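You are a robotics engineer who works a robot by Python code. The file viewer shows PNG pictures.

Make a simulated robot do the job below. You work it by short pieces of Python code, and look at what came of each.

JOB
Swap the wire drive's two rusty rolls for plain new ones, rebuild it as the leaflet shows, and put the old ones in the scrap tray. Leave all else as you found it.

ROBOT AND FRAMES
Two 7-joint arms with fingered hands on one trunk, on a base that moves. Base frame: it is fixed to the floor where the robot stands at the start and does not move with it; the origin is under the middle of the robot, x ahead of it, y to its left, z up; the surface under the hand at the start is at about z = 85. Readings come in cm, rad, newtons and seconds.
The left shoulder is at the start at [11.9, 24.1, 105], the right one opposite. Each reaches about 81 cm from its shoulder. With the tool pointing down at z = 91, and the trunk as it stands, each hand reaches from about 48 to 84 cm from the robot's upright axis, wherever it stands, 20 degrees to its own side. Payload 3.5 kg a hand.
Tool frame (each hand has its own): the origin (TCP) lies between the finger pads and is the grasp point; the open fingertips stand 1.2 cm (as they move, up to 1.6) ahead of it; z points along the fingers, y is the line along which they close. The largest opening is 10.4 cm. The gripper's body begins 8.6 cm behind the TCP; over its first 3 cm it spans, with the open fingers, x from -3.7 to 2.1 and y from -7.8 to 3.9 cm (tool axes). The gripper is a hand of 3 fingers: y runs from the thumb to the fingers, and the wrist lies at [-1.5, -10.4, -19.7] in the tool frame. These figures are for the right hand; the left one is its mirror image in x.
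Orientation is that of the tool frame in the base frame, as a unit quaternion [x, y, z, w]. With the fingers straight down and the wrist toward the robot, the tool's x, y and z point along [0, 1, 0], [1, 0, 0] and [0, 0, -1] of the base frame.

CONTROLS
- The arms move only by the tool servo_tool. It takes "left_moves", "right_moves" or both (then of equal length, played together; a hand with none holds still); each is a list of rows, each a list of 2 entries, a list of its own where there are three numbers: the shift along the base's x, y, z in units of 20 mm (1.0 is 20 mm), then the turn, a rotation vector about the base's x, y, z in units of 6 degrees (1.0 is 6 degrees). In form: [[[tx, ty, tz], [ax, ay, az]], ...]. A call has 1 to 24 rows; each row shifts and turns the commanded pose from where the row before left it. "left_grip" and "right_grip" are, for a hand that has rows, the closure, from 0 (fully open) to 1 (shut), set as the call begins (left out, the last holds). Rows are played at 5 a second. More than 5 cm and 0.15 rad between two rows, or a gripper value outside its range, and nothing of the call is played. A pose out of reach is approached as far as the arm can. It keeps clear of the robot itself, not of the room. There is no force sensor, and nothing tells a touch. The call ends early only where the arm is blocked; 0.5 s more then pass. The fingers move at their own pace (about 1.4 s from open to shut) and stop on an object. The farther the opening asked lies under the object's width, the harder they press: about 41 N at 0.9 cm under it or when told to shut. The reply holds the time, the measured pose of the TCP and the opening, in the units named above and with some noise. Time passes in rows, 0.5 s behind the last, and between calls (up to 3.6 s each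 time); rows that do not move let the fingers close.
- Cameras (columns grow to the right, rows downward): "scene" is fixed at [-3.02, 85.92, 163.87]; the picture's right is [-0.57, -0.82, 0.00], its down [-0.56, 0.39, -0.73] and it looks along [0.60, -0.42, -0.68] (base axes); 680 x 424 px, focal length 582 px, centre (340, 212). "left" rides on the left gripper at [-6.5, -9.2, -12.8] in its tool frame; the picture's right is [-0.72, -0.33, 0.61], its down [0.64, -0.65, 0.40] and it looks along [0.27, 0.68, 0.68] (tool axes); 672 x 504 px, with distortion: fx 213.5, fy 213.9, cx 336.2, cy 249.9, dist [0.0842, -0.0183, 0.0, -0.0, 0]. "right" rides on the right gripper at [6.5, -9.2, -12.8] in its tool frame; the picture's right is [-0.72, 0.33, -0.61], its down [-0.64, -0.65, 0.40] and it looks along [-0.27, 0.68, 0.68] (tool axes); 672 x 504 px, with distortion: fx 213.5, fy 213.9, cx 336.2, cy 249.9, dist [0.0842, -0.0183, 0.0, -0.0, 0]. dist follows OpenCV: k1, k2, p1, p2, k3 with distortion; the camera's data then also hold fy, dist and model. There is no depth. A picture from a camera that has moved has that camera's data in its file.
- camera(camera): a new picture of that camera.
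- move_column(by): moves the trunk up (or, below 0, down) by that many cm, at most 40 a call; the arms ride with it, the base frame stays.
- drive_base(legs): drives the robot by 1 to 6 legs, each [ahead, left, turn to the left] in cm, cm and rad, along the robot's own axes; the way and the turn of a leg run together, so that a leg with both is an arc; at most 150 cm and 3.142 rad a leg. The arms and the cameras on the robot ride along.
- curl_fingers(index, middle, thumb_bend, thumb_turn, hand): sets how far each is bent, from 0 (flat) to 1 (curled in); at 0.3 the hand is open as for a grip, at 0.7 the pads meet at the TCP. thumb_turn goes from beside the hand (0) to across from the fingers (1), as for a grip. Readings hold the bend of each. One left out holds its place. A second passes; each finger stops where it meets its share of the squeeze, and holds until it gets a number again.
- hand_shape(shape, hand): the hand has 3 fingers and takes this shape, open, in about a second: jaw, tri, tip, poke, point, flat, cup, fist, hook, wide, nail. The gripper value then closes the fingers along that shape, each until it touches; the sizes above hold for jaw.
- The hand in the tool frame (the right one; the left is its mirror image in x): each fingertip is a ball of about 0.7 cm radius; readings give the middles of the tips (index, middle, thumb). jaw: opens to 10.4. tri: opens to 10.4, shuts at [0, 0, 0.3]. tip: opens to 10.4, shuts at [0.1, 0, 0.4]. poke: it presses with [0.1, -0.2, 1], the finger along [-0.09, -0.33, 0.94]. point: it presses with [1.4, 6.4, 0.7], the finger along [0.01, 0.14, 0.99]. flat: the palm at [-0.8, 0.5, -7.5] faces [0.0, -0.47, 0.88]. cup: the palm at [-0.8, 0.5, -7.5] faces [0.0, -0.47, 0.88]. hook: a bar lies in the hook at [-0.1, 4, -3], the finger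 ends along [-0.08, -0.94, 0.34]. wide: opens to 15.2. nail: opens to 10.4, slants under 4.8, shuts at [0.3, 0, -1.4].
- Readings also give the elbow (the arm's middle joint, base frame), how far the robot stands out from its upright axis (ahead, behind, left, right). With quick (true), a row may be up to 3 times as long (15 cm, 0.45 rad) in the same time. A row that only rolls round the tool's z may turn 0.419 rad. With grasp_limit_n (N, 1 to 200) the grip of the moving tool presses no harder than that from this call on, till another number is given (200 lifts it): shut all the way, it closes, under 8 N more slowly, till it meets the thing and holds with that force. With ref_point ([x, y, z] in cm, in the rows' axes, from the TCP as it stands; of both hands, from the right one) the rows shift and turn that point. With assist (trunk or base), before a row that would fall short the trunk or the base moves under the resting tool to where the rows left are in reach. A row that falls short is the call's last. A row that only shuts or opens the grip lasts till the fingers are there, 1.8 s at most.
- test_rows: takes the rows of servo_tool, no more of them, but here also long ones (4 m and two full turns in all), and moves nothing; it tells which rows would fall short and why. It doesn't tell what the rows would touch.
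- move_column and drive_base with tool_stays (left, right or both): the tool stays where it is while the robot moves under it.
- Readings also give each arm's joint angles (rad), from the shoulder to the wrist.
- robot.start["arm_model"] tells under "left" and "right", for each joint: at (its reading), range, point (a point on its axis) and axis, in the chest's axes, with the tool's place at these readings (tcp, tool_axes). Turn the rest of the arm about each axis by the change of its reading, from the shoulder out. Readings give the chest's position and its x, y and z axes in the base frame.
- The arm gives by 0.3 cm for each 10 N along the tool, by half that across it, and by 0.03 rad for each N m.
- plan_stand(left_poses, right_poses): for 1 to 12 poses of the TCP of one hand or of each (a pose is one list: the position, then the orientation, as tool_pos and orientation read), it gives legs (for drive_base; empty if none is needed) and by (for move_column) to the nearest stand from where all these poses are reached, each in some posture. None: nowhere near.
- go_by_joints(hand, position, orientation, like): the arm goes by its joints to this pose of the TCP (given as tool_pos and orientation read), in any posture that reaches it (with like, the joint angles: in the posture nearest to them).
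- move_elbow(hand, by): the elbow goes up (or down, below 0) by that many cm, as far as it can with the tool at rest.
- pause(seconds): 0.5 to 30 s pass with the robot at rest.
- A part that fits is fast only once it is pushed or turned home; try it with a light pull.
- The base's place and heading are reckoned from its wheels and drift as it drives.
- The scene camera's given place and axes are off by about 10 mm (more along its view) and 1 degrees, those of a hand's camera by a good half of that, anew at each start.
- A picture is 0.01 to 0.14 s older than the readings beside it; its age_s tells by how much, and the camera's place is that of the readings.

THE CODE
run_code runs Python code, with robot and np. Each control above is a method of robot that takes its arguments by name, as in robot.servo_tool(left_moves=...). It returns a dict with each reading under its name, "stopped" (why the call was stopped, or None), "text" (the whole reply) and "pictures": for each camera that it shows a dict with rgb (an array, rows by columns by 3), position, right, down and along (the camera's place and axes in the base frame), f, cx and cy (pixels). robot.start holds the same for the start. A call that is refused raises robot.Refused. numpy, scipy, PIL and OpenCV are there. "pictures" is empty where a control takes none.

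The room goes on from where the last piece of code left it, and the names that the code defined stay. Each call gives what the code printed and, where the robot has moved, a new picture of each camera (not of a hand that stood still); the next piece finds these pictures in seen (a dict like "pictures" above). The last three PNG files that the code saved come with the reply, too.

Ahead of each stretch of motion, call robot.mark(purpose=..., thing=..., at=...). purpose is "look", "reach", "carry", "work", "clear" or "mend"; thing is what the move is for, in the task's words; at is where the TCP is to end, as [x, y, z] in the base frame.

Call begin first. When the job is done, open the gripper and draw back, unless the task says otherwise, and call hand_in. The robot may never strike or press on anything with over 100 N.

Request:
begin()

```text
The code runs in /workdir/runs/start0.
t: 0.0
left_tool_pos: [35.56, 40.45, 107.4]
left_orientation: [0.707, 0.707, -0.001, 0.001]
left_grip_width: 10.38
left_shape: jaw
left_bend: [0.3, 0.3, 0.3, 0.97]
left_fingertips: [[-0.62, 5.73, 0.27], [1.04, 5.9, 0.33], [0.03, -5.9, 0.17]]
left_joint angles: [0.513, 1.466, 0.848, 2.208, 1.759, -1.972, 0.613]
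left_elbow: [13.88, 54.22, 104.58]
right_tool_pos: [46.58, 3.26, 109.25]
right_orientation: [0.707, 0.708, -0.001, -0.001]
right_grip_width: 10.37
right_shape: jaw
right_bend: [0.3, 0.3, 0.3, 0.97]
right_fingertips: [[0.58, 5.76, 0.26], [-1.06, 5.9, 0.35], [-0.02, -5.85, 0.25]]
right_joint angles: [2.258, 0.077, -1.159, 1.689, -1.78, 1.981, -1.621]
right_elbow: [39.29, -23.71, 118.08]
trunk travel left (down, up): [-15.0, 60.4]
robot x, y, heading: [-0.22, -0.28, 0.001]
stands out: [54.3, 24.0, 60.9, 30.6]
chest position: [9.94, -0.0, 105.54]
chest axes: [[0.9606, 0.0, -0.2779], [0.0, 1.0, 0.0], [0.2779, 0.0, 0.9606]]
at 0 s; pictures: scene, right, left
```

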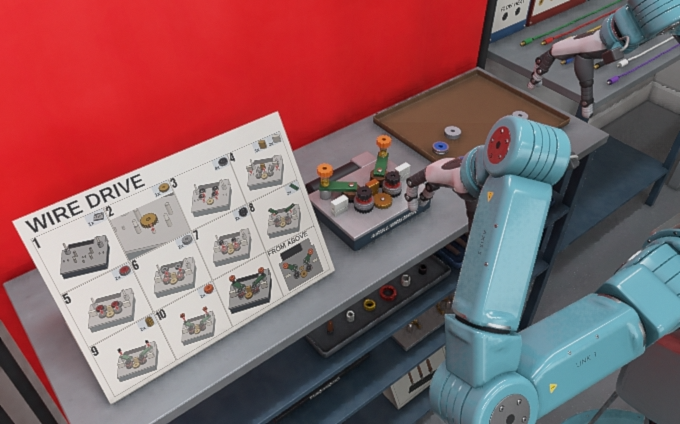

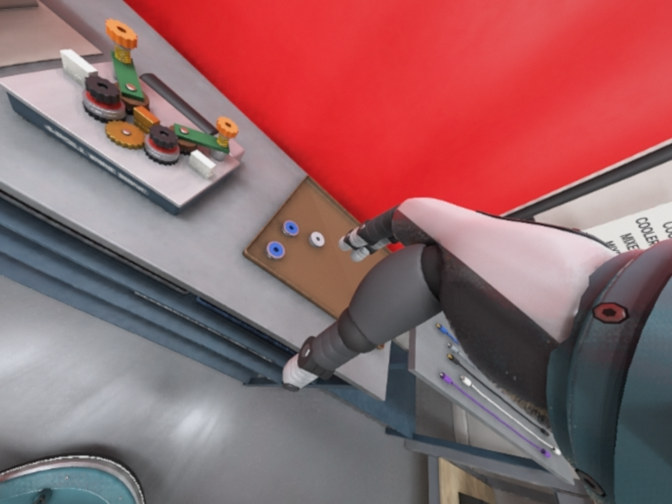

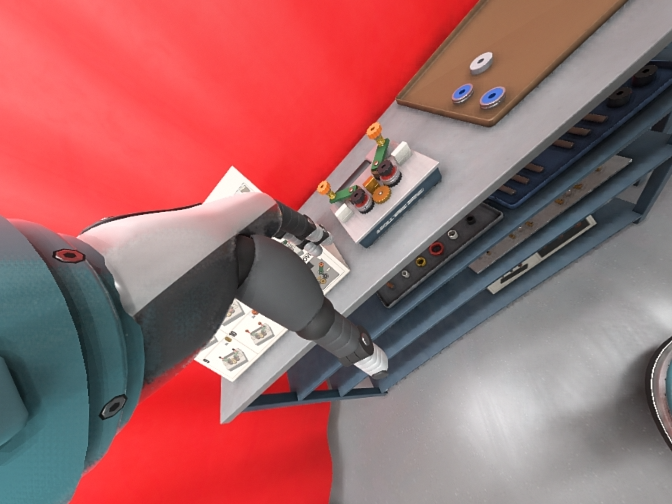

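```python
import cv2, numpy as np
from PIL import Image
print(robot.start.keys())
for k,p in robot.start['pictures'].items():
    print(k,{a:b for a,b in p.items() if a!='rgb'})
def crop(img,box,s,name):
    x0,y0,x1,y1=box
    im=Image.fromarray(np.asarray(img)[y0:y1,x0:x1].astype(np.uint8)).resize((int((x1-x0)*s),int((y1-y0)*s)),Image.LANCZOS)
    im.save(name)
P=robot.start['pictures']
crop(P['scene']['rgb'],(0,100,340,410),4,'a.png')
crop(P['scene']['rgb'],(290,110,470,260),7,'b.png')
crop(P['right']['rgb'],(0,0,340,280),4,'c.png')
print(robot.start['arm_model'])
```

```text
dict_keys(['stopped', 'text', 't', 'left_tool_pos', 'left_orientation', 'left_grip_width', 'left_shape', 'left_bend', 'left_fingertips', 'left_joint angles', 'left_elbow', 'right_tool_pos', 'right_orientation', 'right_grip_width', 'right_shape', 'right_bend', 'right_fingertips', 'right_joint angles', 'right_elbow', 'trunk travel left (down, up)', 'robot x, y, heading', 'stands out', 'chest position', 'chest axes', 'pictures', 'arm_model'])
scene {'position': array([ -3.02,  85.92, 163.87]), 'right': array([-0.5698, -0.8218,  0.    ]), 'down': array([-0.5603,  0.3885, -0.7316]), 'along': array([ 0.6012, -0.4169, -0.6818]), 'f': 582.5, 'cx': 340.0, 'cy': 212.0, 'age_s': 0.064}
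right {'position': array([ 37.49,   9.88, 122.04]), 'right': array([ 0.3255, -0.719 ,  0.6141]), 'down': array([-0.6521, -0.641 , -0.4048]), 'along': array([ 0.6846, -0.2688, -0.6775]), 'f': 213.5, 'cx': 336.2, 'cy': 249.9, 'fy': 213.9, 'dist': array([ 0.0842, -0.0183,  0.    , -0.    ,  0.    ]), 'model': 'radial', 'age_s': 0.023}
left {'position': array([ 26.19,  34.04, 120.32]), 'right': array([-0.3267, -0.7202, -0.612 ]), 'down': array([-0.6536,  0.6399, -0.4041]), 'along': array([ 0.6827,  0.2679, -0.6798]), 'f': 213.5, 'cx': 336.2, 'cy': 249.9, 'fy': 213.9, 'dist': array([ 0.0842, -0.0183,  0.    , -0.    ,  0.    ]), 'model': 'radial', 'age_s': 0.022}
{'left': {'at': [0.5126, 1.4666, 0.84771, 2.20749, 1.75859, -1.97222, 0.61261], 'range': [[-1.15192, 2.96706], [-0.40143, 2.56563], [-2.56563, 2.56563], [0.03491, 2.51327], [-2.86234, 2.86234], [-2.00713, 2.00713], [-3.00197, 3.00197]], 'point': [[2.0, 17.35, 0.0], [2.0, 24.05, 0.0], [2.46, 33.05, -0.82], [4.14, 54.27, 0.07], [5.86, 51.99, 8.98], [8.5, 41.98, 24.83], [12.9, 41.98, 21.53]], 'axis': [[0.0, -1.0, 0.0], [0.8715, 0.0, 0.4904], [-0.051, -0.9946, 0.0906], [0.9762, -0.0688, -0.2058], [-0.1392, 0.5287, -0.8373], [-0.3458, -0.8183, -0.4592], [-0.7997, 0.001, 0.6004]], 'slides': [False, False, False, False, False, False, False], 'tcp': [24.0, 40.45, 8.78], 'tool_axes': [[0.0007, 1.0, -0.0008], [0.9608, -0.0004, 0.2774], [0.2774, -0.001, -0.9608]]}, 'right': {'at': [2.25898, 0.07732, -1.15803, 1.69035, -1.77954, 1.98077, -1.62228], 'range': [[-1.15192, 2.96706], [-0.40143, 2.56563], [-2.56563, 2.56563], [0.03491, 2.51327], [-2.86234, 2.86234], [-2.00713, 2.00713], [-3.00197, 3.00197]], 'point': [[2.0, -17.35, 0.0], [2.0, -24.05, 0.0], [8.97, -24.75, 5.73], [24.65, -23.76, 20.12], [24.19, -15.51, 24.51], [18.69,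 1.83, 29.75], [23.09, 1.83, 26.45]], 'axis': [[0.0, -1.0, 0.0], [0.6351, 0.0, -0.7724], [0.7701, -0.0773, 0.6332], [-0.6058, -0.3999, 0.6878], [-0.2904, 0.916, 0.2768], [-0.5992, 0.0515, -0.799], [0.8, -0.0001, -0.6]], 'slides': [False, False, False, False, False, False, False], 'tcp': [34.21, 3.34, 13.71], 'tool_axes': [[0.0001, 1.0, 0.0], [0.9606, -0.0001, 0.2779], [0.2779, -0.0001, -0.9606]]}}
at 0 s; pictures: a.png, b.png, c.png
```

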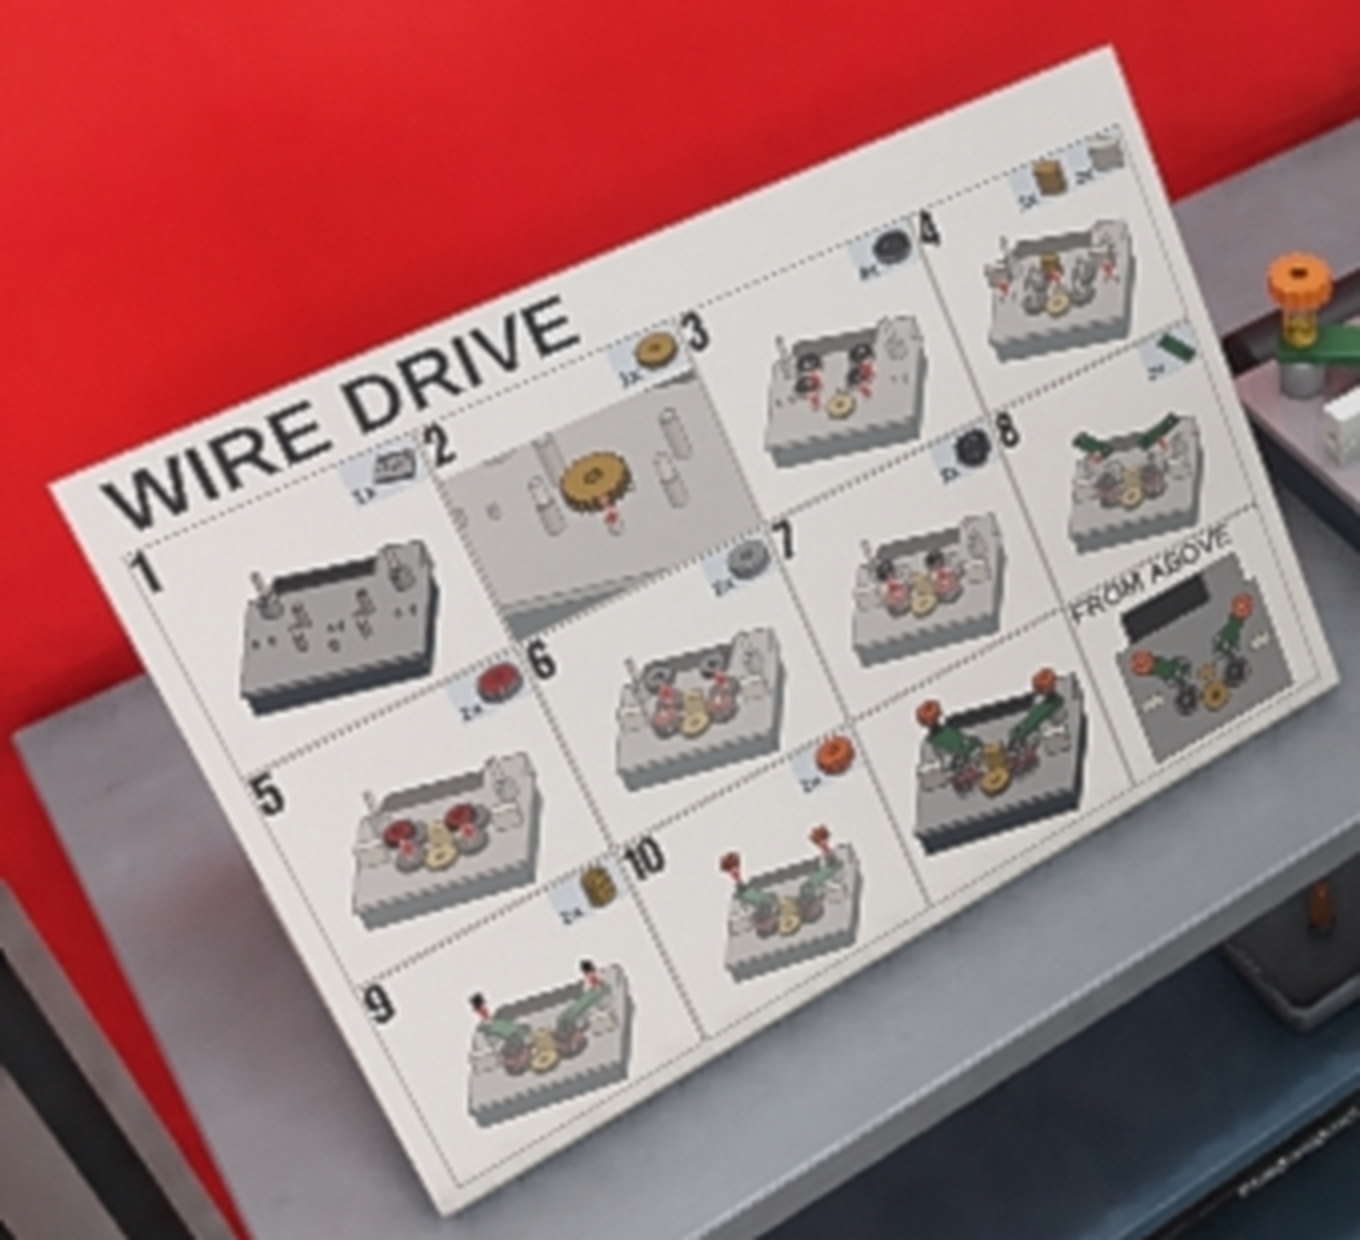

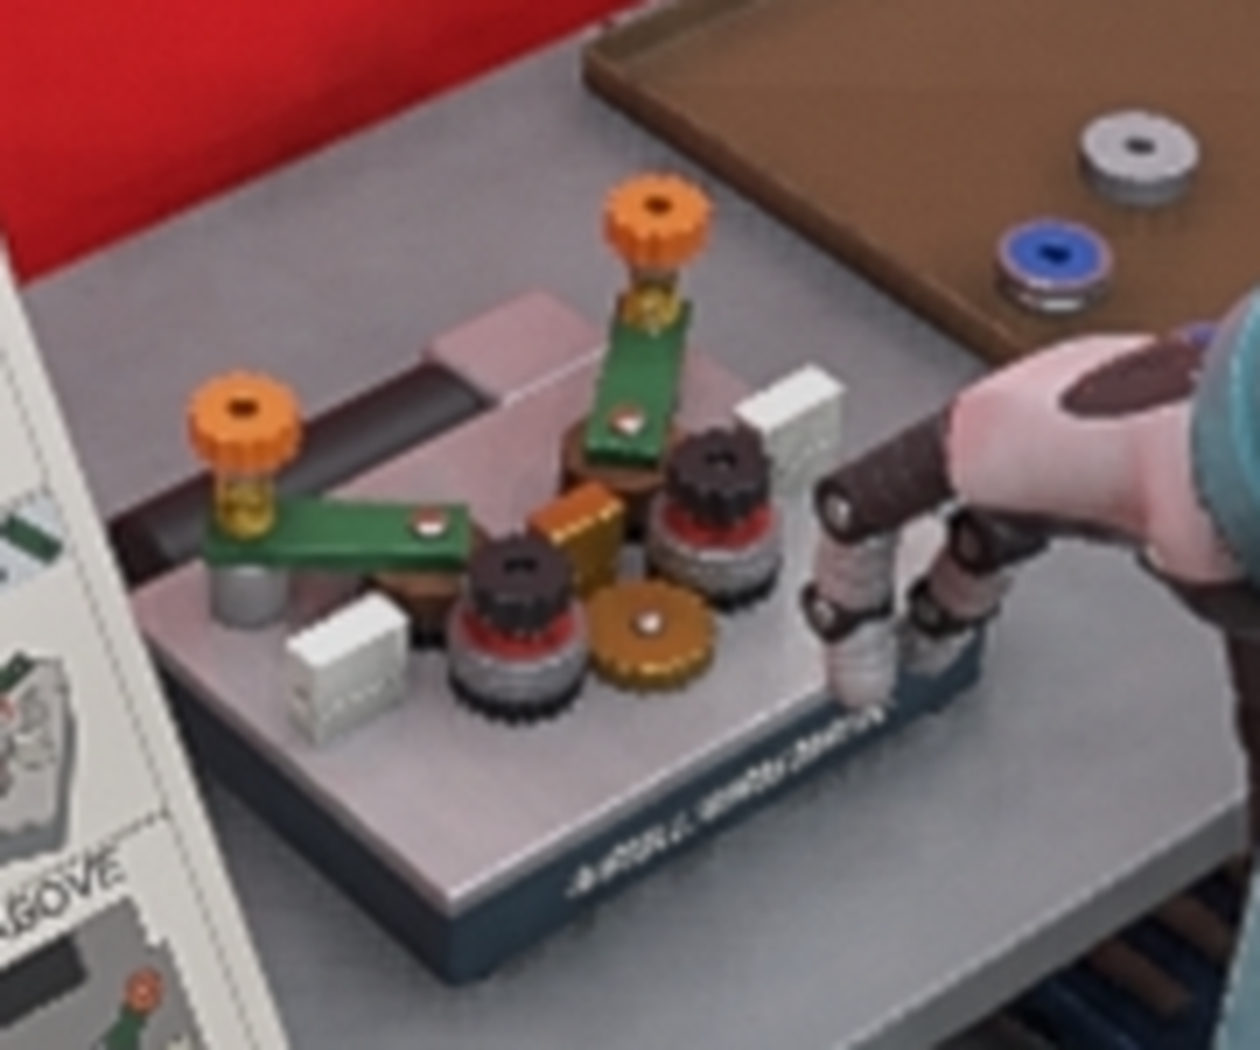

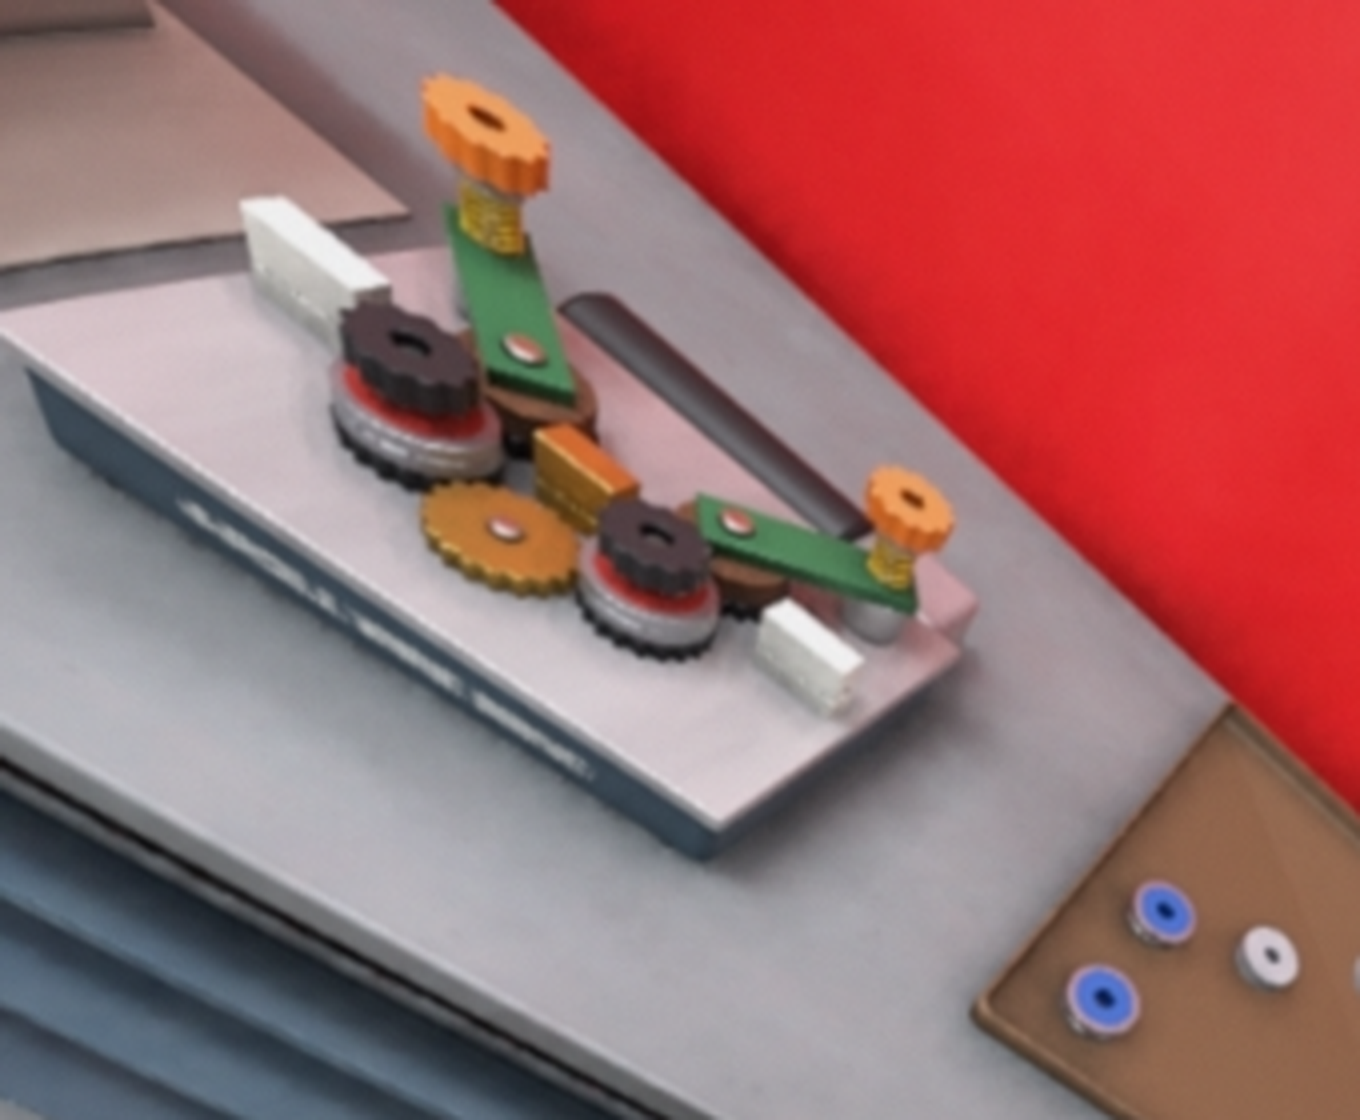

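```python
def grab(cam,n=1):
    ps=[robot.camera(camera=cam)['pictures'][cam] for i in range(n)]
    p=dict(ps[-1]); p['rgb']=np.mean([q['rgb'].astype(float) for q in ps],0).round().astype(np.uint8)
    return p
S0=grab('scene',4);R0=grab('right',3);L0=grab('left',3)
crop(S0['rgb'],(340,0,680,240),4,'a.png')
crop(L0['rgb'],(280,0,672,330),3.5,'b.png')
crop(R0['rgb'],(220,150,480,420),5,'c.png')
```

```text
at 0 s; pictures: a.png, b.png, c.png
```

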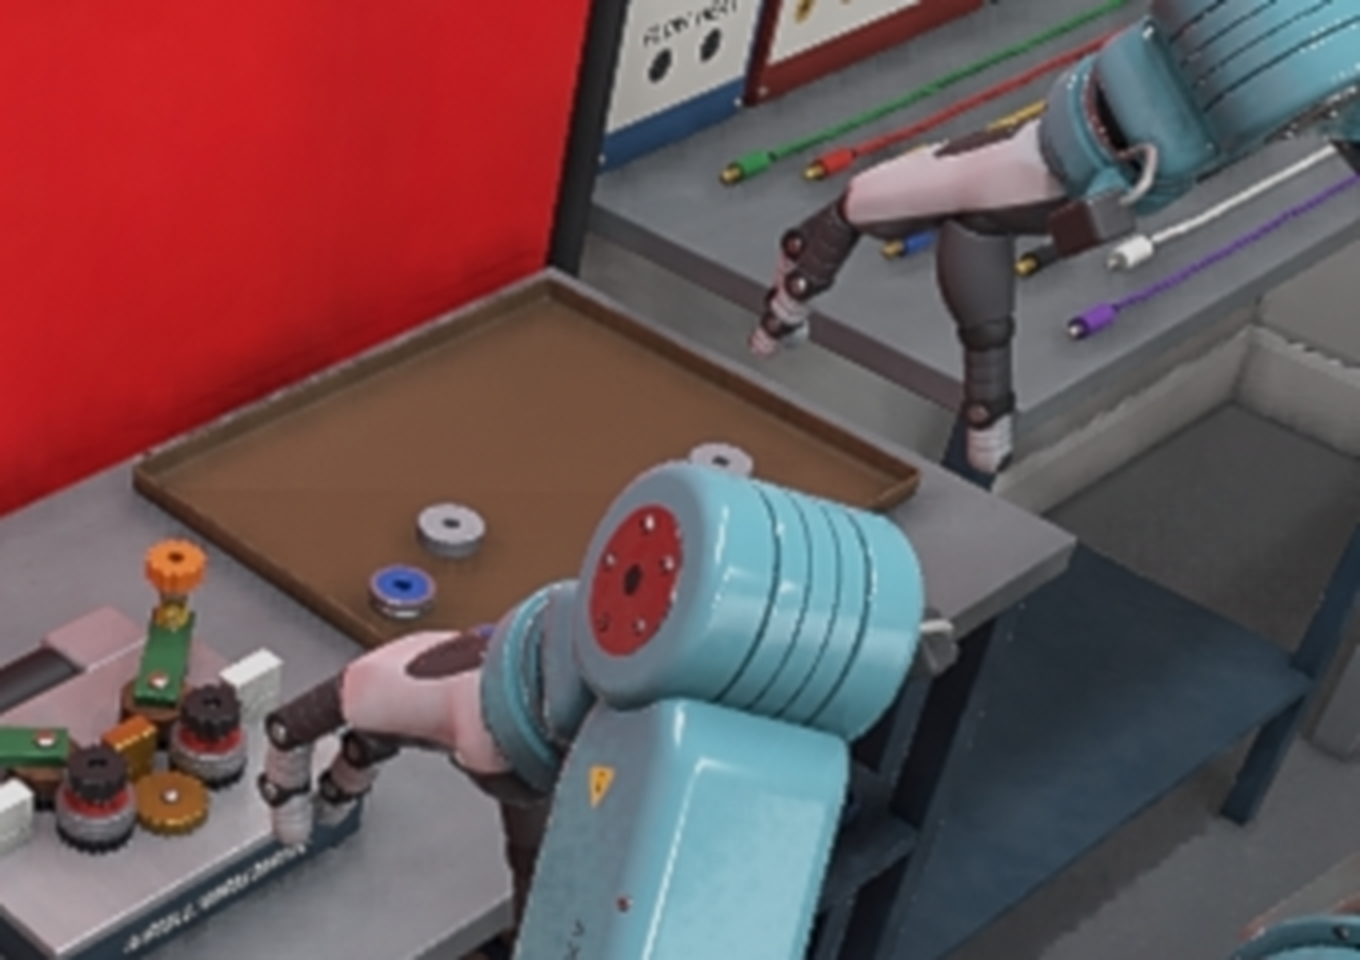

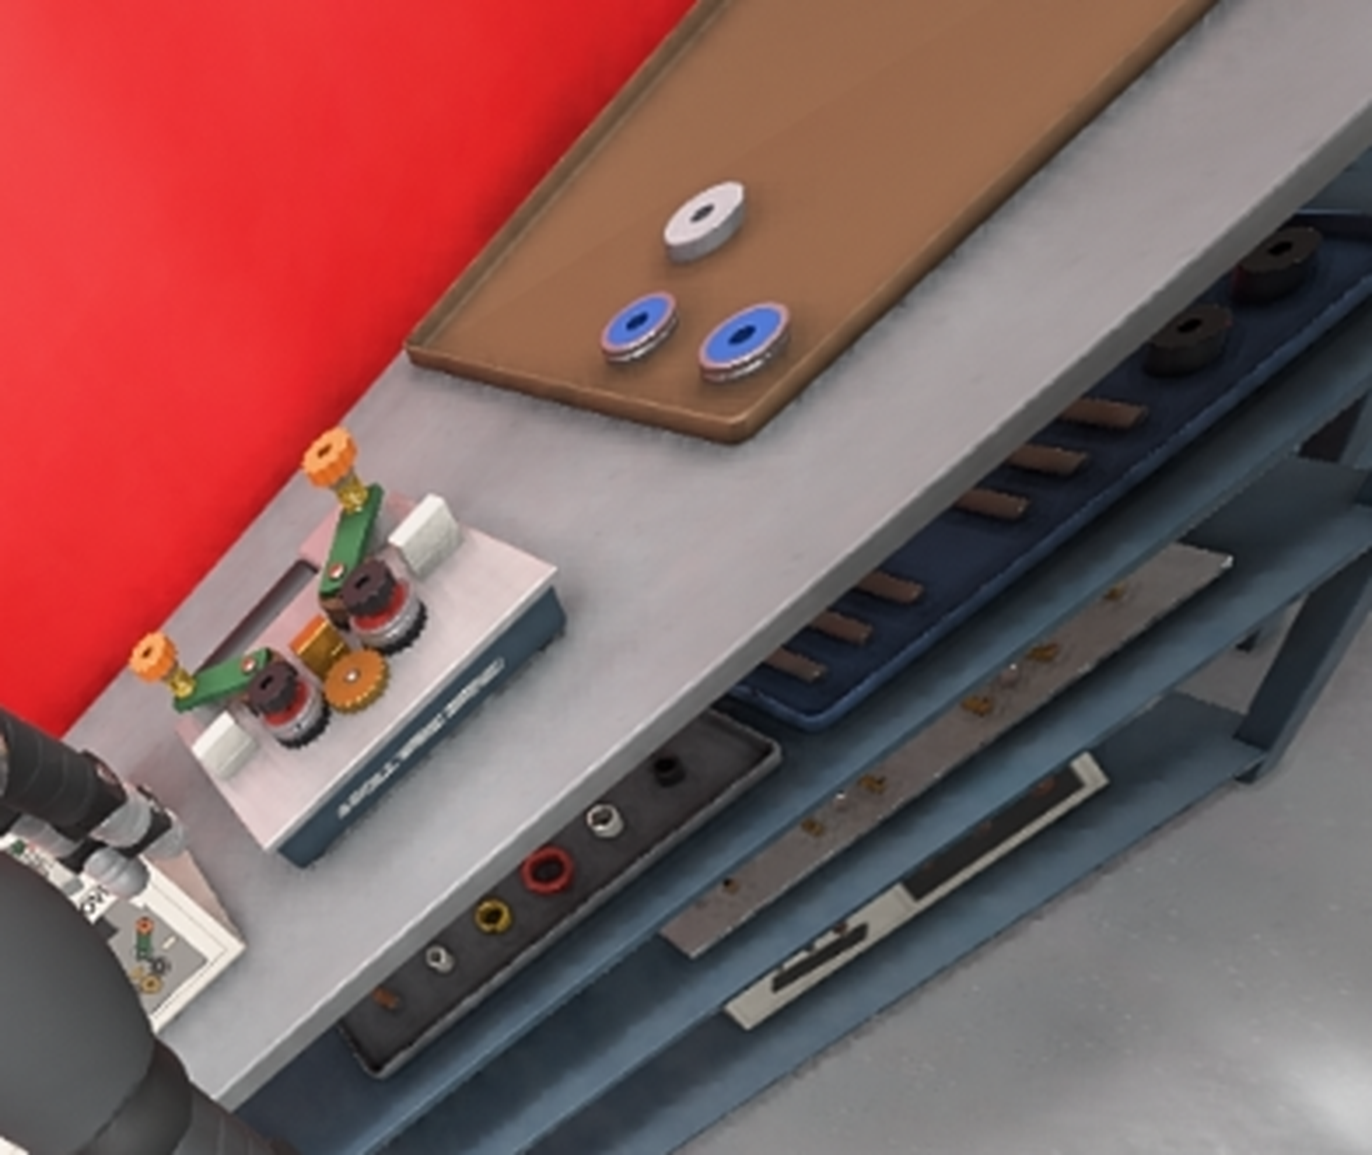

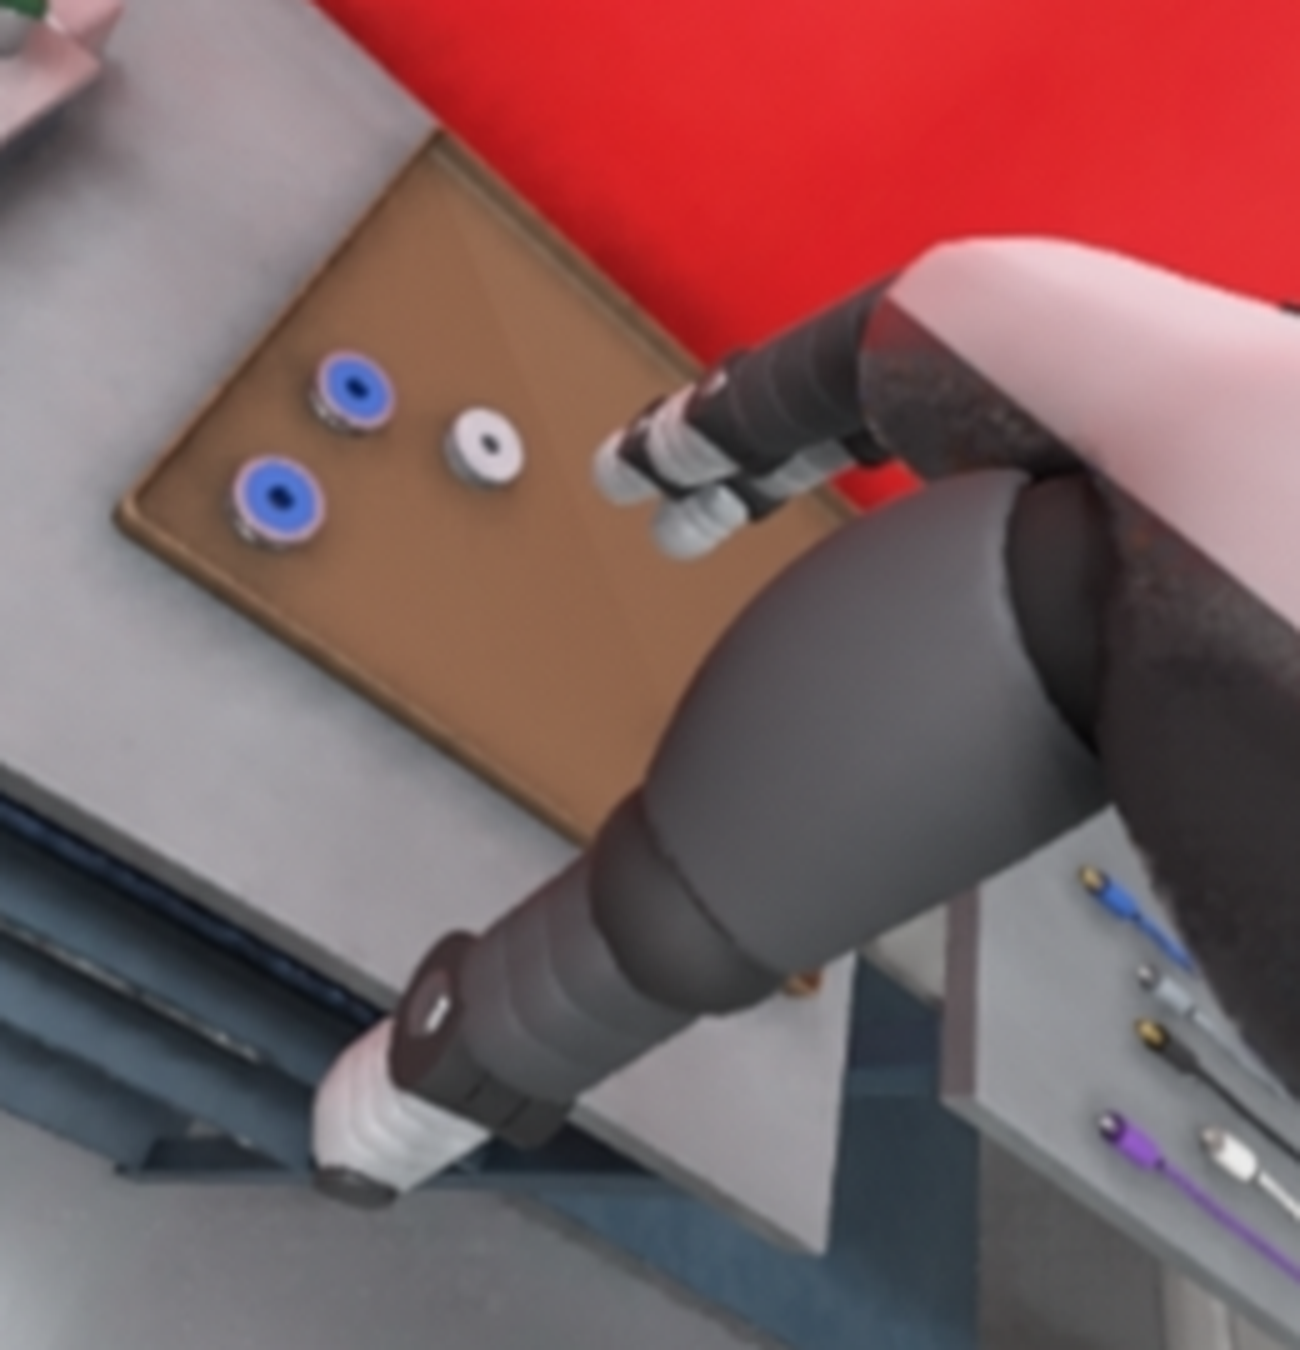

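```python
from scipy.spatial.transform import Rotation as Rot
def K(p): return np.array([[p['f'],0,p['cx']],[0,p.get('fy',p['f']),p['cy']],[0,0,1.]])
def D(p): return np.array(p.get('dist',np.zeros(5)),float)
def Rm(p): return np.array([p['right'],p['down'],p['along']],float)
def proj(p,X):
    X=np.atleast_2d(np.array(X,float)); c=(X-p['position'])@Rm(p).T
    x=c[:,0]/c[:,2];y=c[:,1]/c[:,2];r2=x*x+y*y;d=D(p)
    k=1+d[0]*r2+d[1]*r2*r2
    uv=np.stack([p['f']*x*k+p['cx'],p.get('fy',p['f'])*y*k+p['cy']],1)
    uv[(c[:,2]<=0)|(r2>4.5)]=-1e4
    return uv
def ray(p,uv):
    xd=(uv[0]-p['cx'])/p['f'];yd=(uv[1]-p['cy'])/p.get('fy',p['f']);d=D(p)
    x,y=xd,yd
    for i in range(50):
        r2=x*x+y*y;k=1+d[0]*r2+d[1]*r2*r2;x=xd/k;y=yd/k
    v=Rm(p).T@np.array([x,y,1]);return v/np.linalg.norm(v)
def onz(p,uv,z):
    v=ray(p,uv);return p['position']+v*(z-p['position'][2])/v[2]
def tri(obs):
    A=np.zeros((3,3));b=np.zeros(3)
    for p,uv in obs:
        v=ray(p,uv);M=np.eye(3)-np.outer(v,v);A+=M;b+=M@p['position']
    X=np.linalg.solve(A,b)
    return X,[np.round(proj(p,X)[0]-uv,1) for p,uv in obs]
def topview(p,x0,x1,y0,y1,z,s,grid=5):
    xs=np.arange(x1,x0,-1/s);ys=np.arange(y1,y0,-1/s)
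    Y,X=np.meshgrid(ys,xs)
    uv=proj(p,np.stack([X.ravel(),Y.ravel(),np.full(X.size,z)],1)).reshape(X.shape+(2,)).astype(np.float32)
    im=cv2.remap(p['rgb'],uv[...,0],uv[...,1],cv2.INTER_CUBIC)
    if grid:
        for x in np.arange(np.ceil(x0/grid)*grid,x1,grid):
            r=int(round((x1-x)*s));cv2.line(im,(0,r),(12,r),(255,255,0),1);cv2.putText(im,'%g'%x,(14,r+4),0,0.4,(255,255,0),1)
            for y in np.arange(np.ceil(y0/grid)*grid,y1,grid):
                cv2.circle(im,(int(round((y1-y)*s)),r),1,(255,255,0),-1)
        for y in np.arange(np.ceil(y0/grid)*grid,y1,grid):
            c=int(round((y1-y)*s));cv2.line(im,(c,0),(c,12),(255,255,0),1);cv2.putText(im,'%g'%y,(c-8,24),0,0.4,(255,255,0),1)
    return im
def save(im,n): Image.fromarray(im).save(n)
for n,p in zip('abc',(S0,R0,L0)): save(topview(p,20,90,-50,100,85,9),n+'.png')
```

```text
at 0 s; pictures: a.png, b.png, c.png
```

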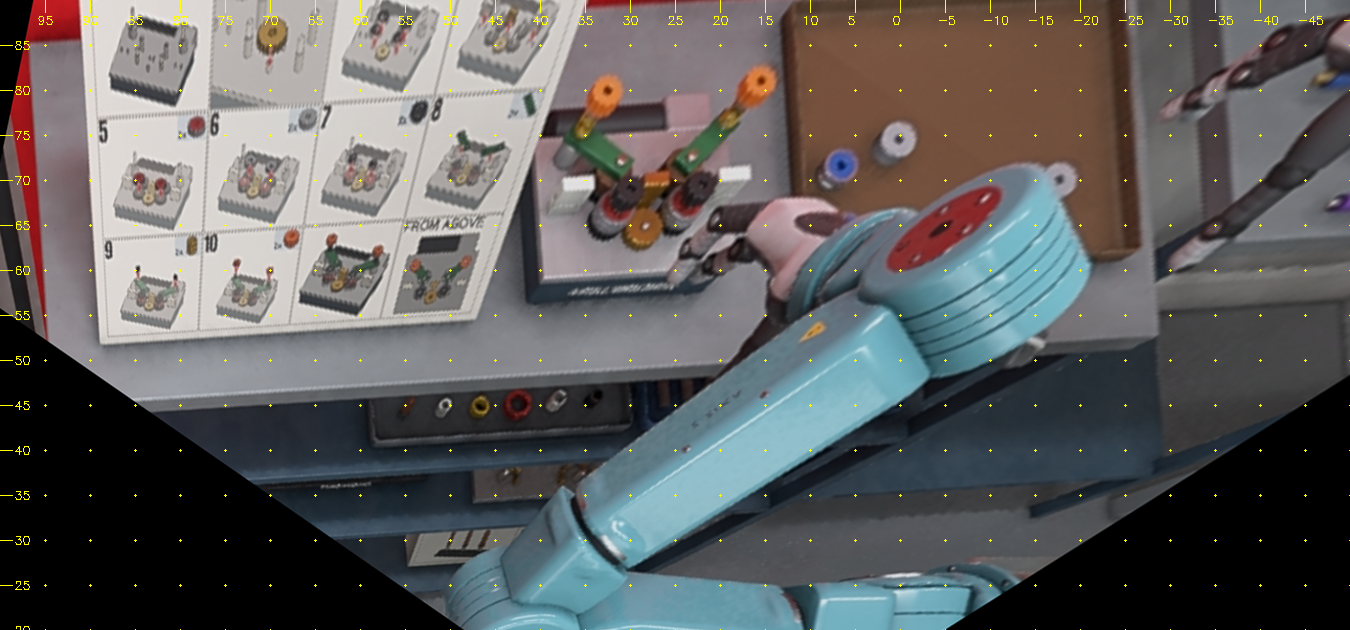

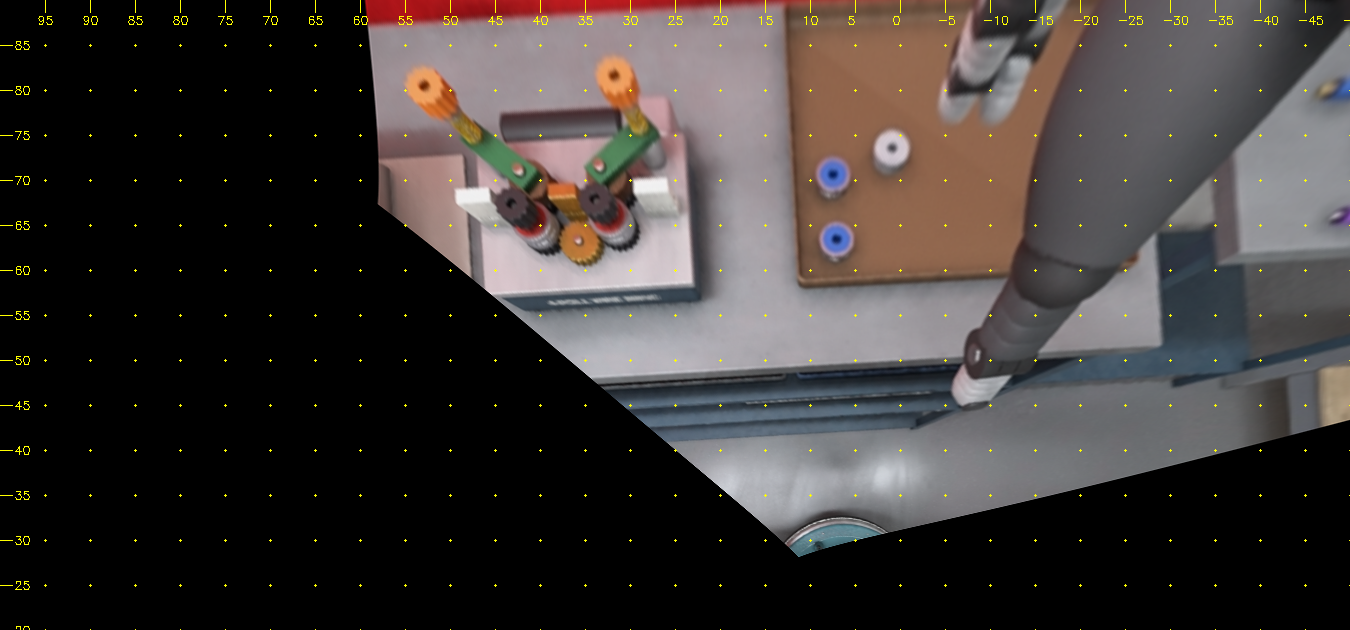

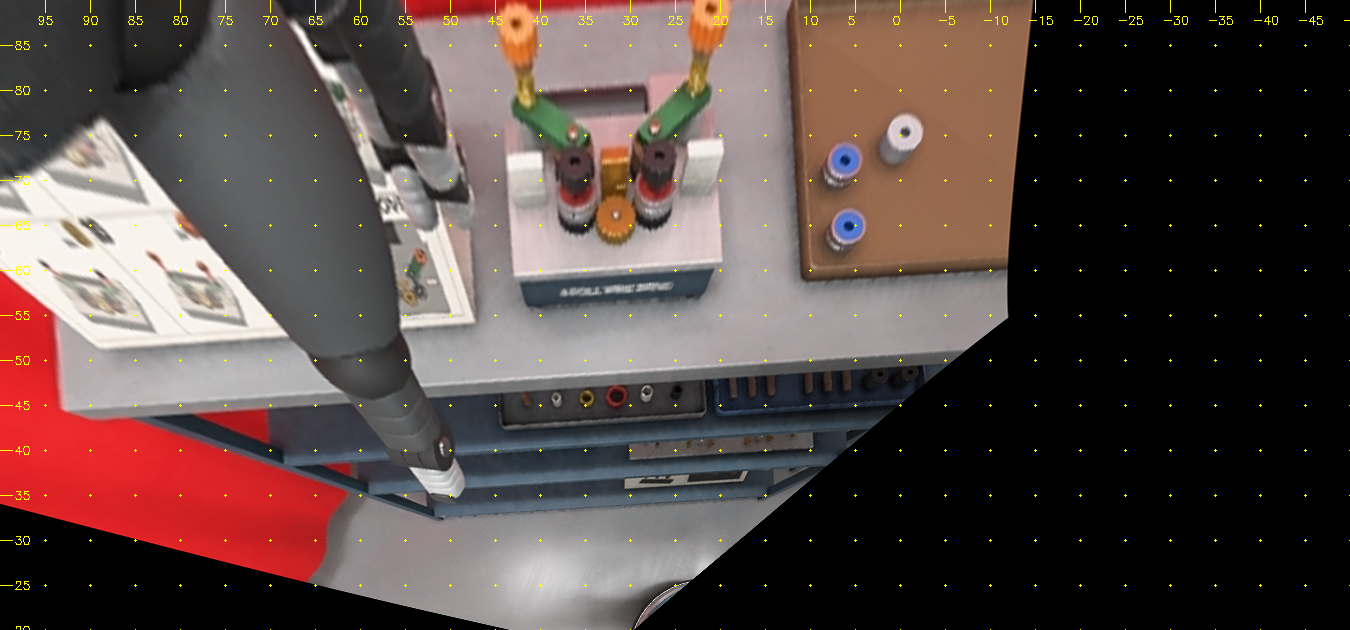

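```python
def zoom(p,box,s,name,step=10,marks=None):
    x0,y0,x1,y1=box
    img=p['rgb'] if isinstance(p,dict) else p
    W,H=int((x1-x0)*s),int((y1-y0)*s)
    M=np.array([[1/s,0,x0],[0,1/s,y0]],np.float32)
    im=cv2.warpAffine(img,M,(W,H),flags=cv2.INTER_CUBIC|cv2.WARP_INVERSE_MAP)
    if step:
        for x in range(int(np.ceil(x0/step)*step),int(x1),step):
            c=int(round((x-x0)*s));cv2.line(im,(c,0),(c,8),(0,255,255),1);cv2.putText(im,str(x),(c-12,20),0,0.38,(0,255,255),1)
        for y in range(int(np.ceil(y0/step)*step),int(y1),step):
            r=int(round((y-y0)*s));cv2.line(im,(0,r),(8,r),(0,255,255),1);cv2.putText(im,str(y),(10,r+4),0,0.38,(0,255,255),1)
    if marks is not None:
        for u,v in marks:
            if abs(u)<5000: cv2.circle(im,(int(round((u-x0)*s)),int(round((v-y0)*s))),1,(0,255,0),-1)
    if name: save(im,name)
    return im
zoom(S0,(300,110,480,255),7,'a.png');zoom(R0,(0,0,260,220),5,'b.png');zoom(L0,(305,110,450,255),8,'c.png');
```

```text
at 0 s; pictures: a.png, b.png, c.png
```

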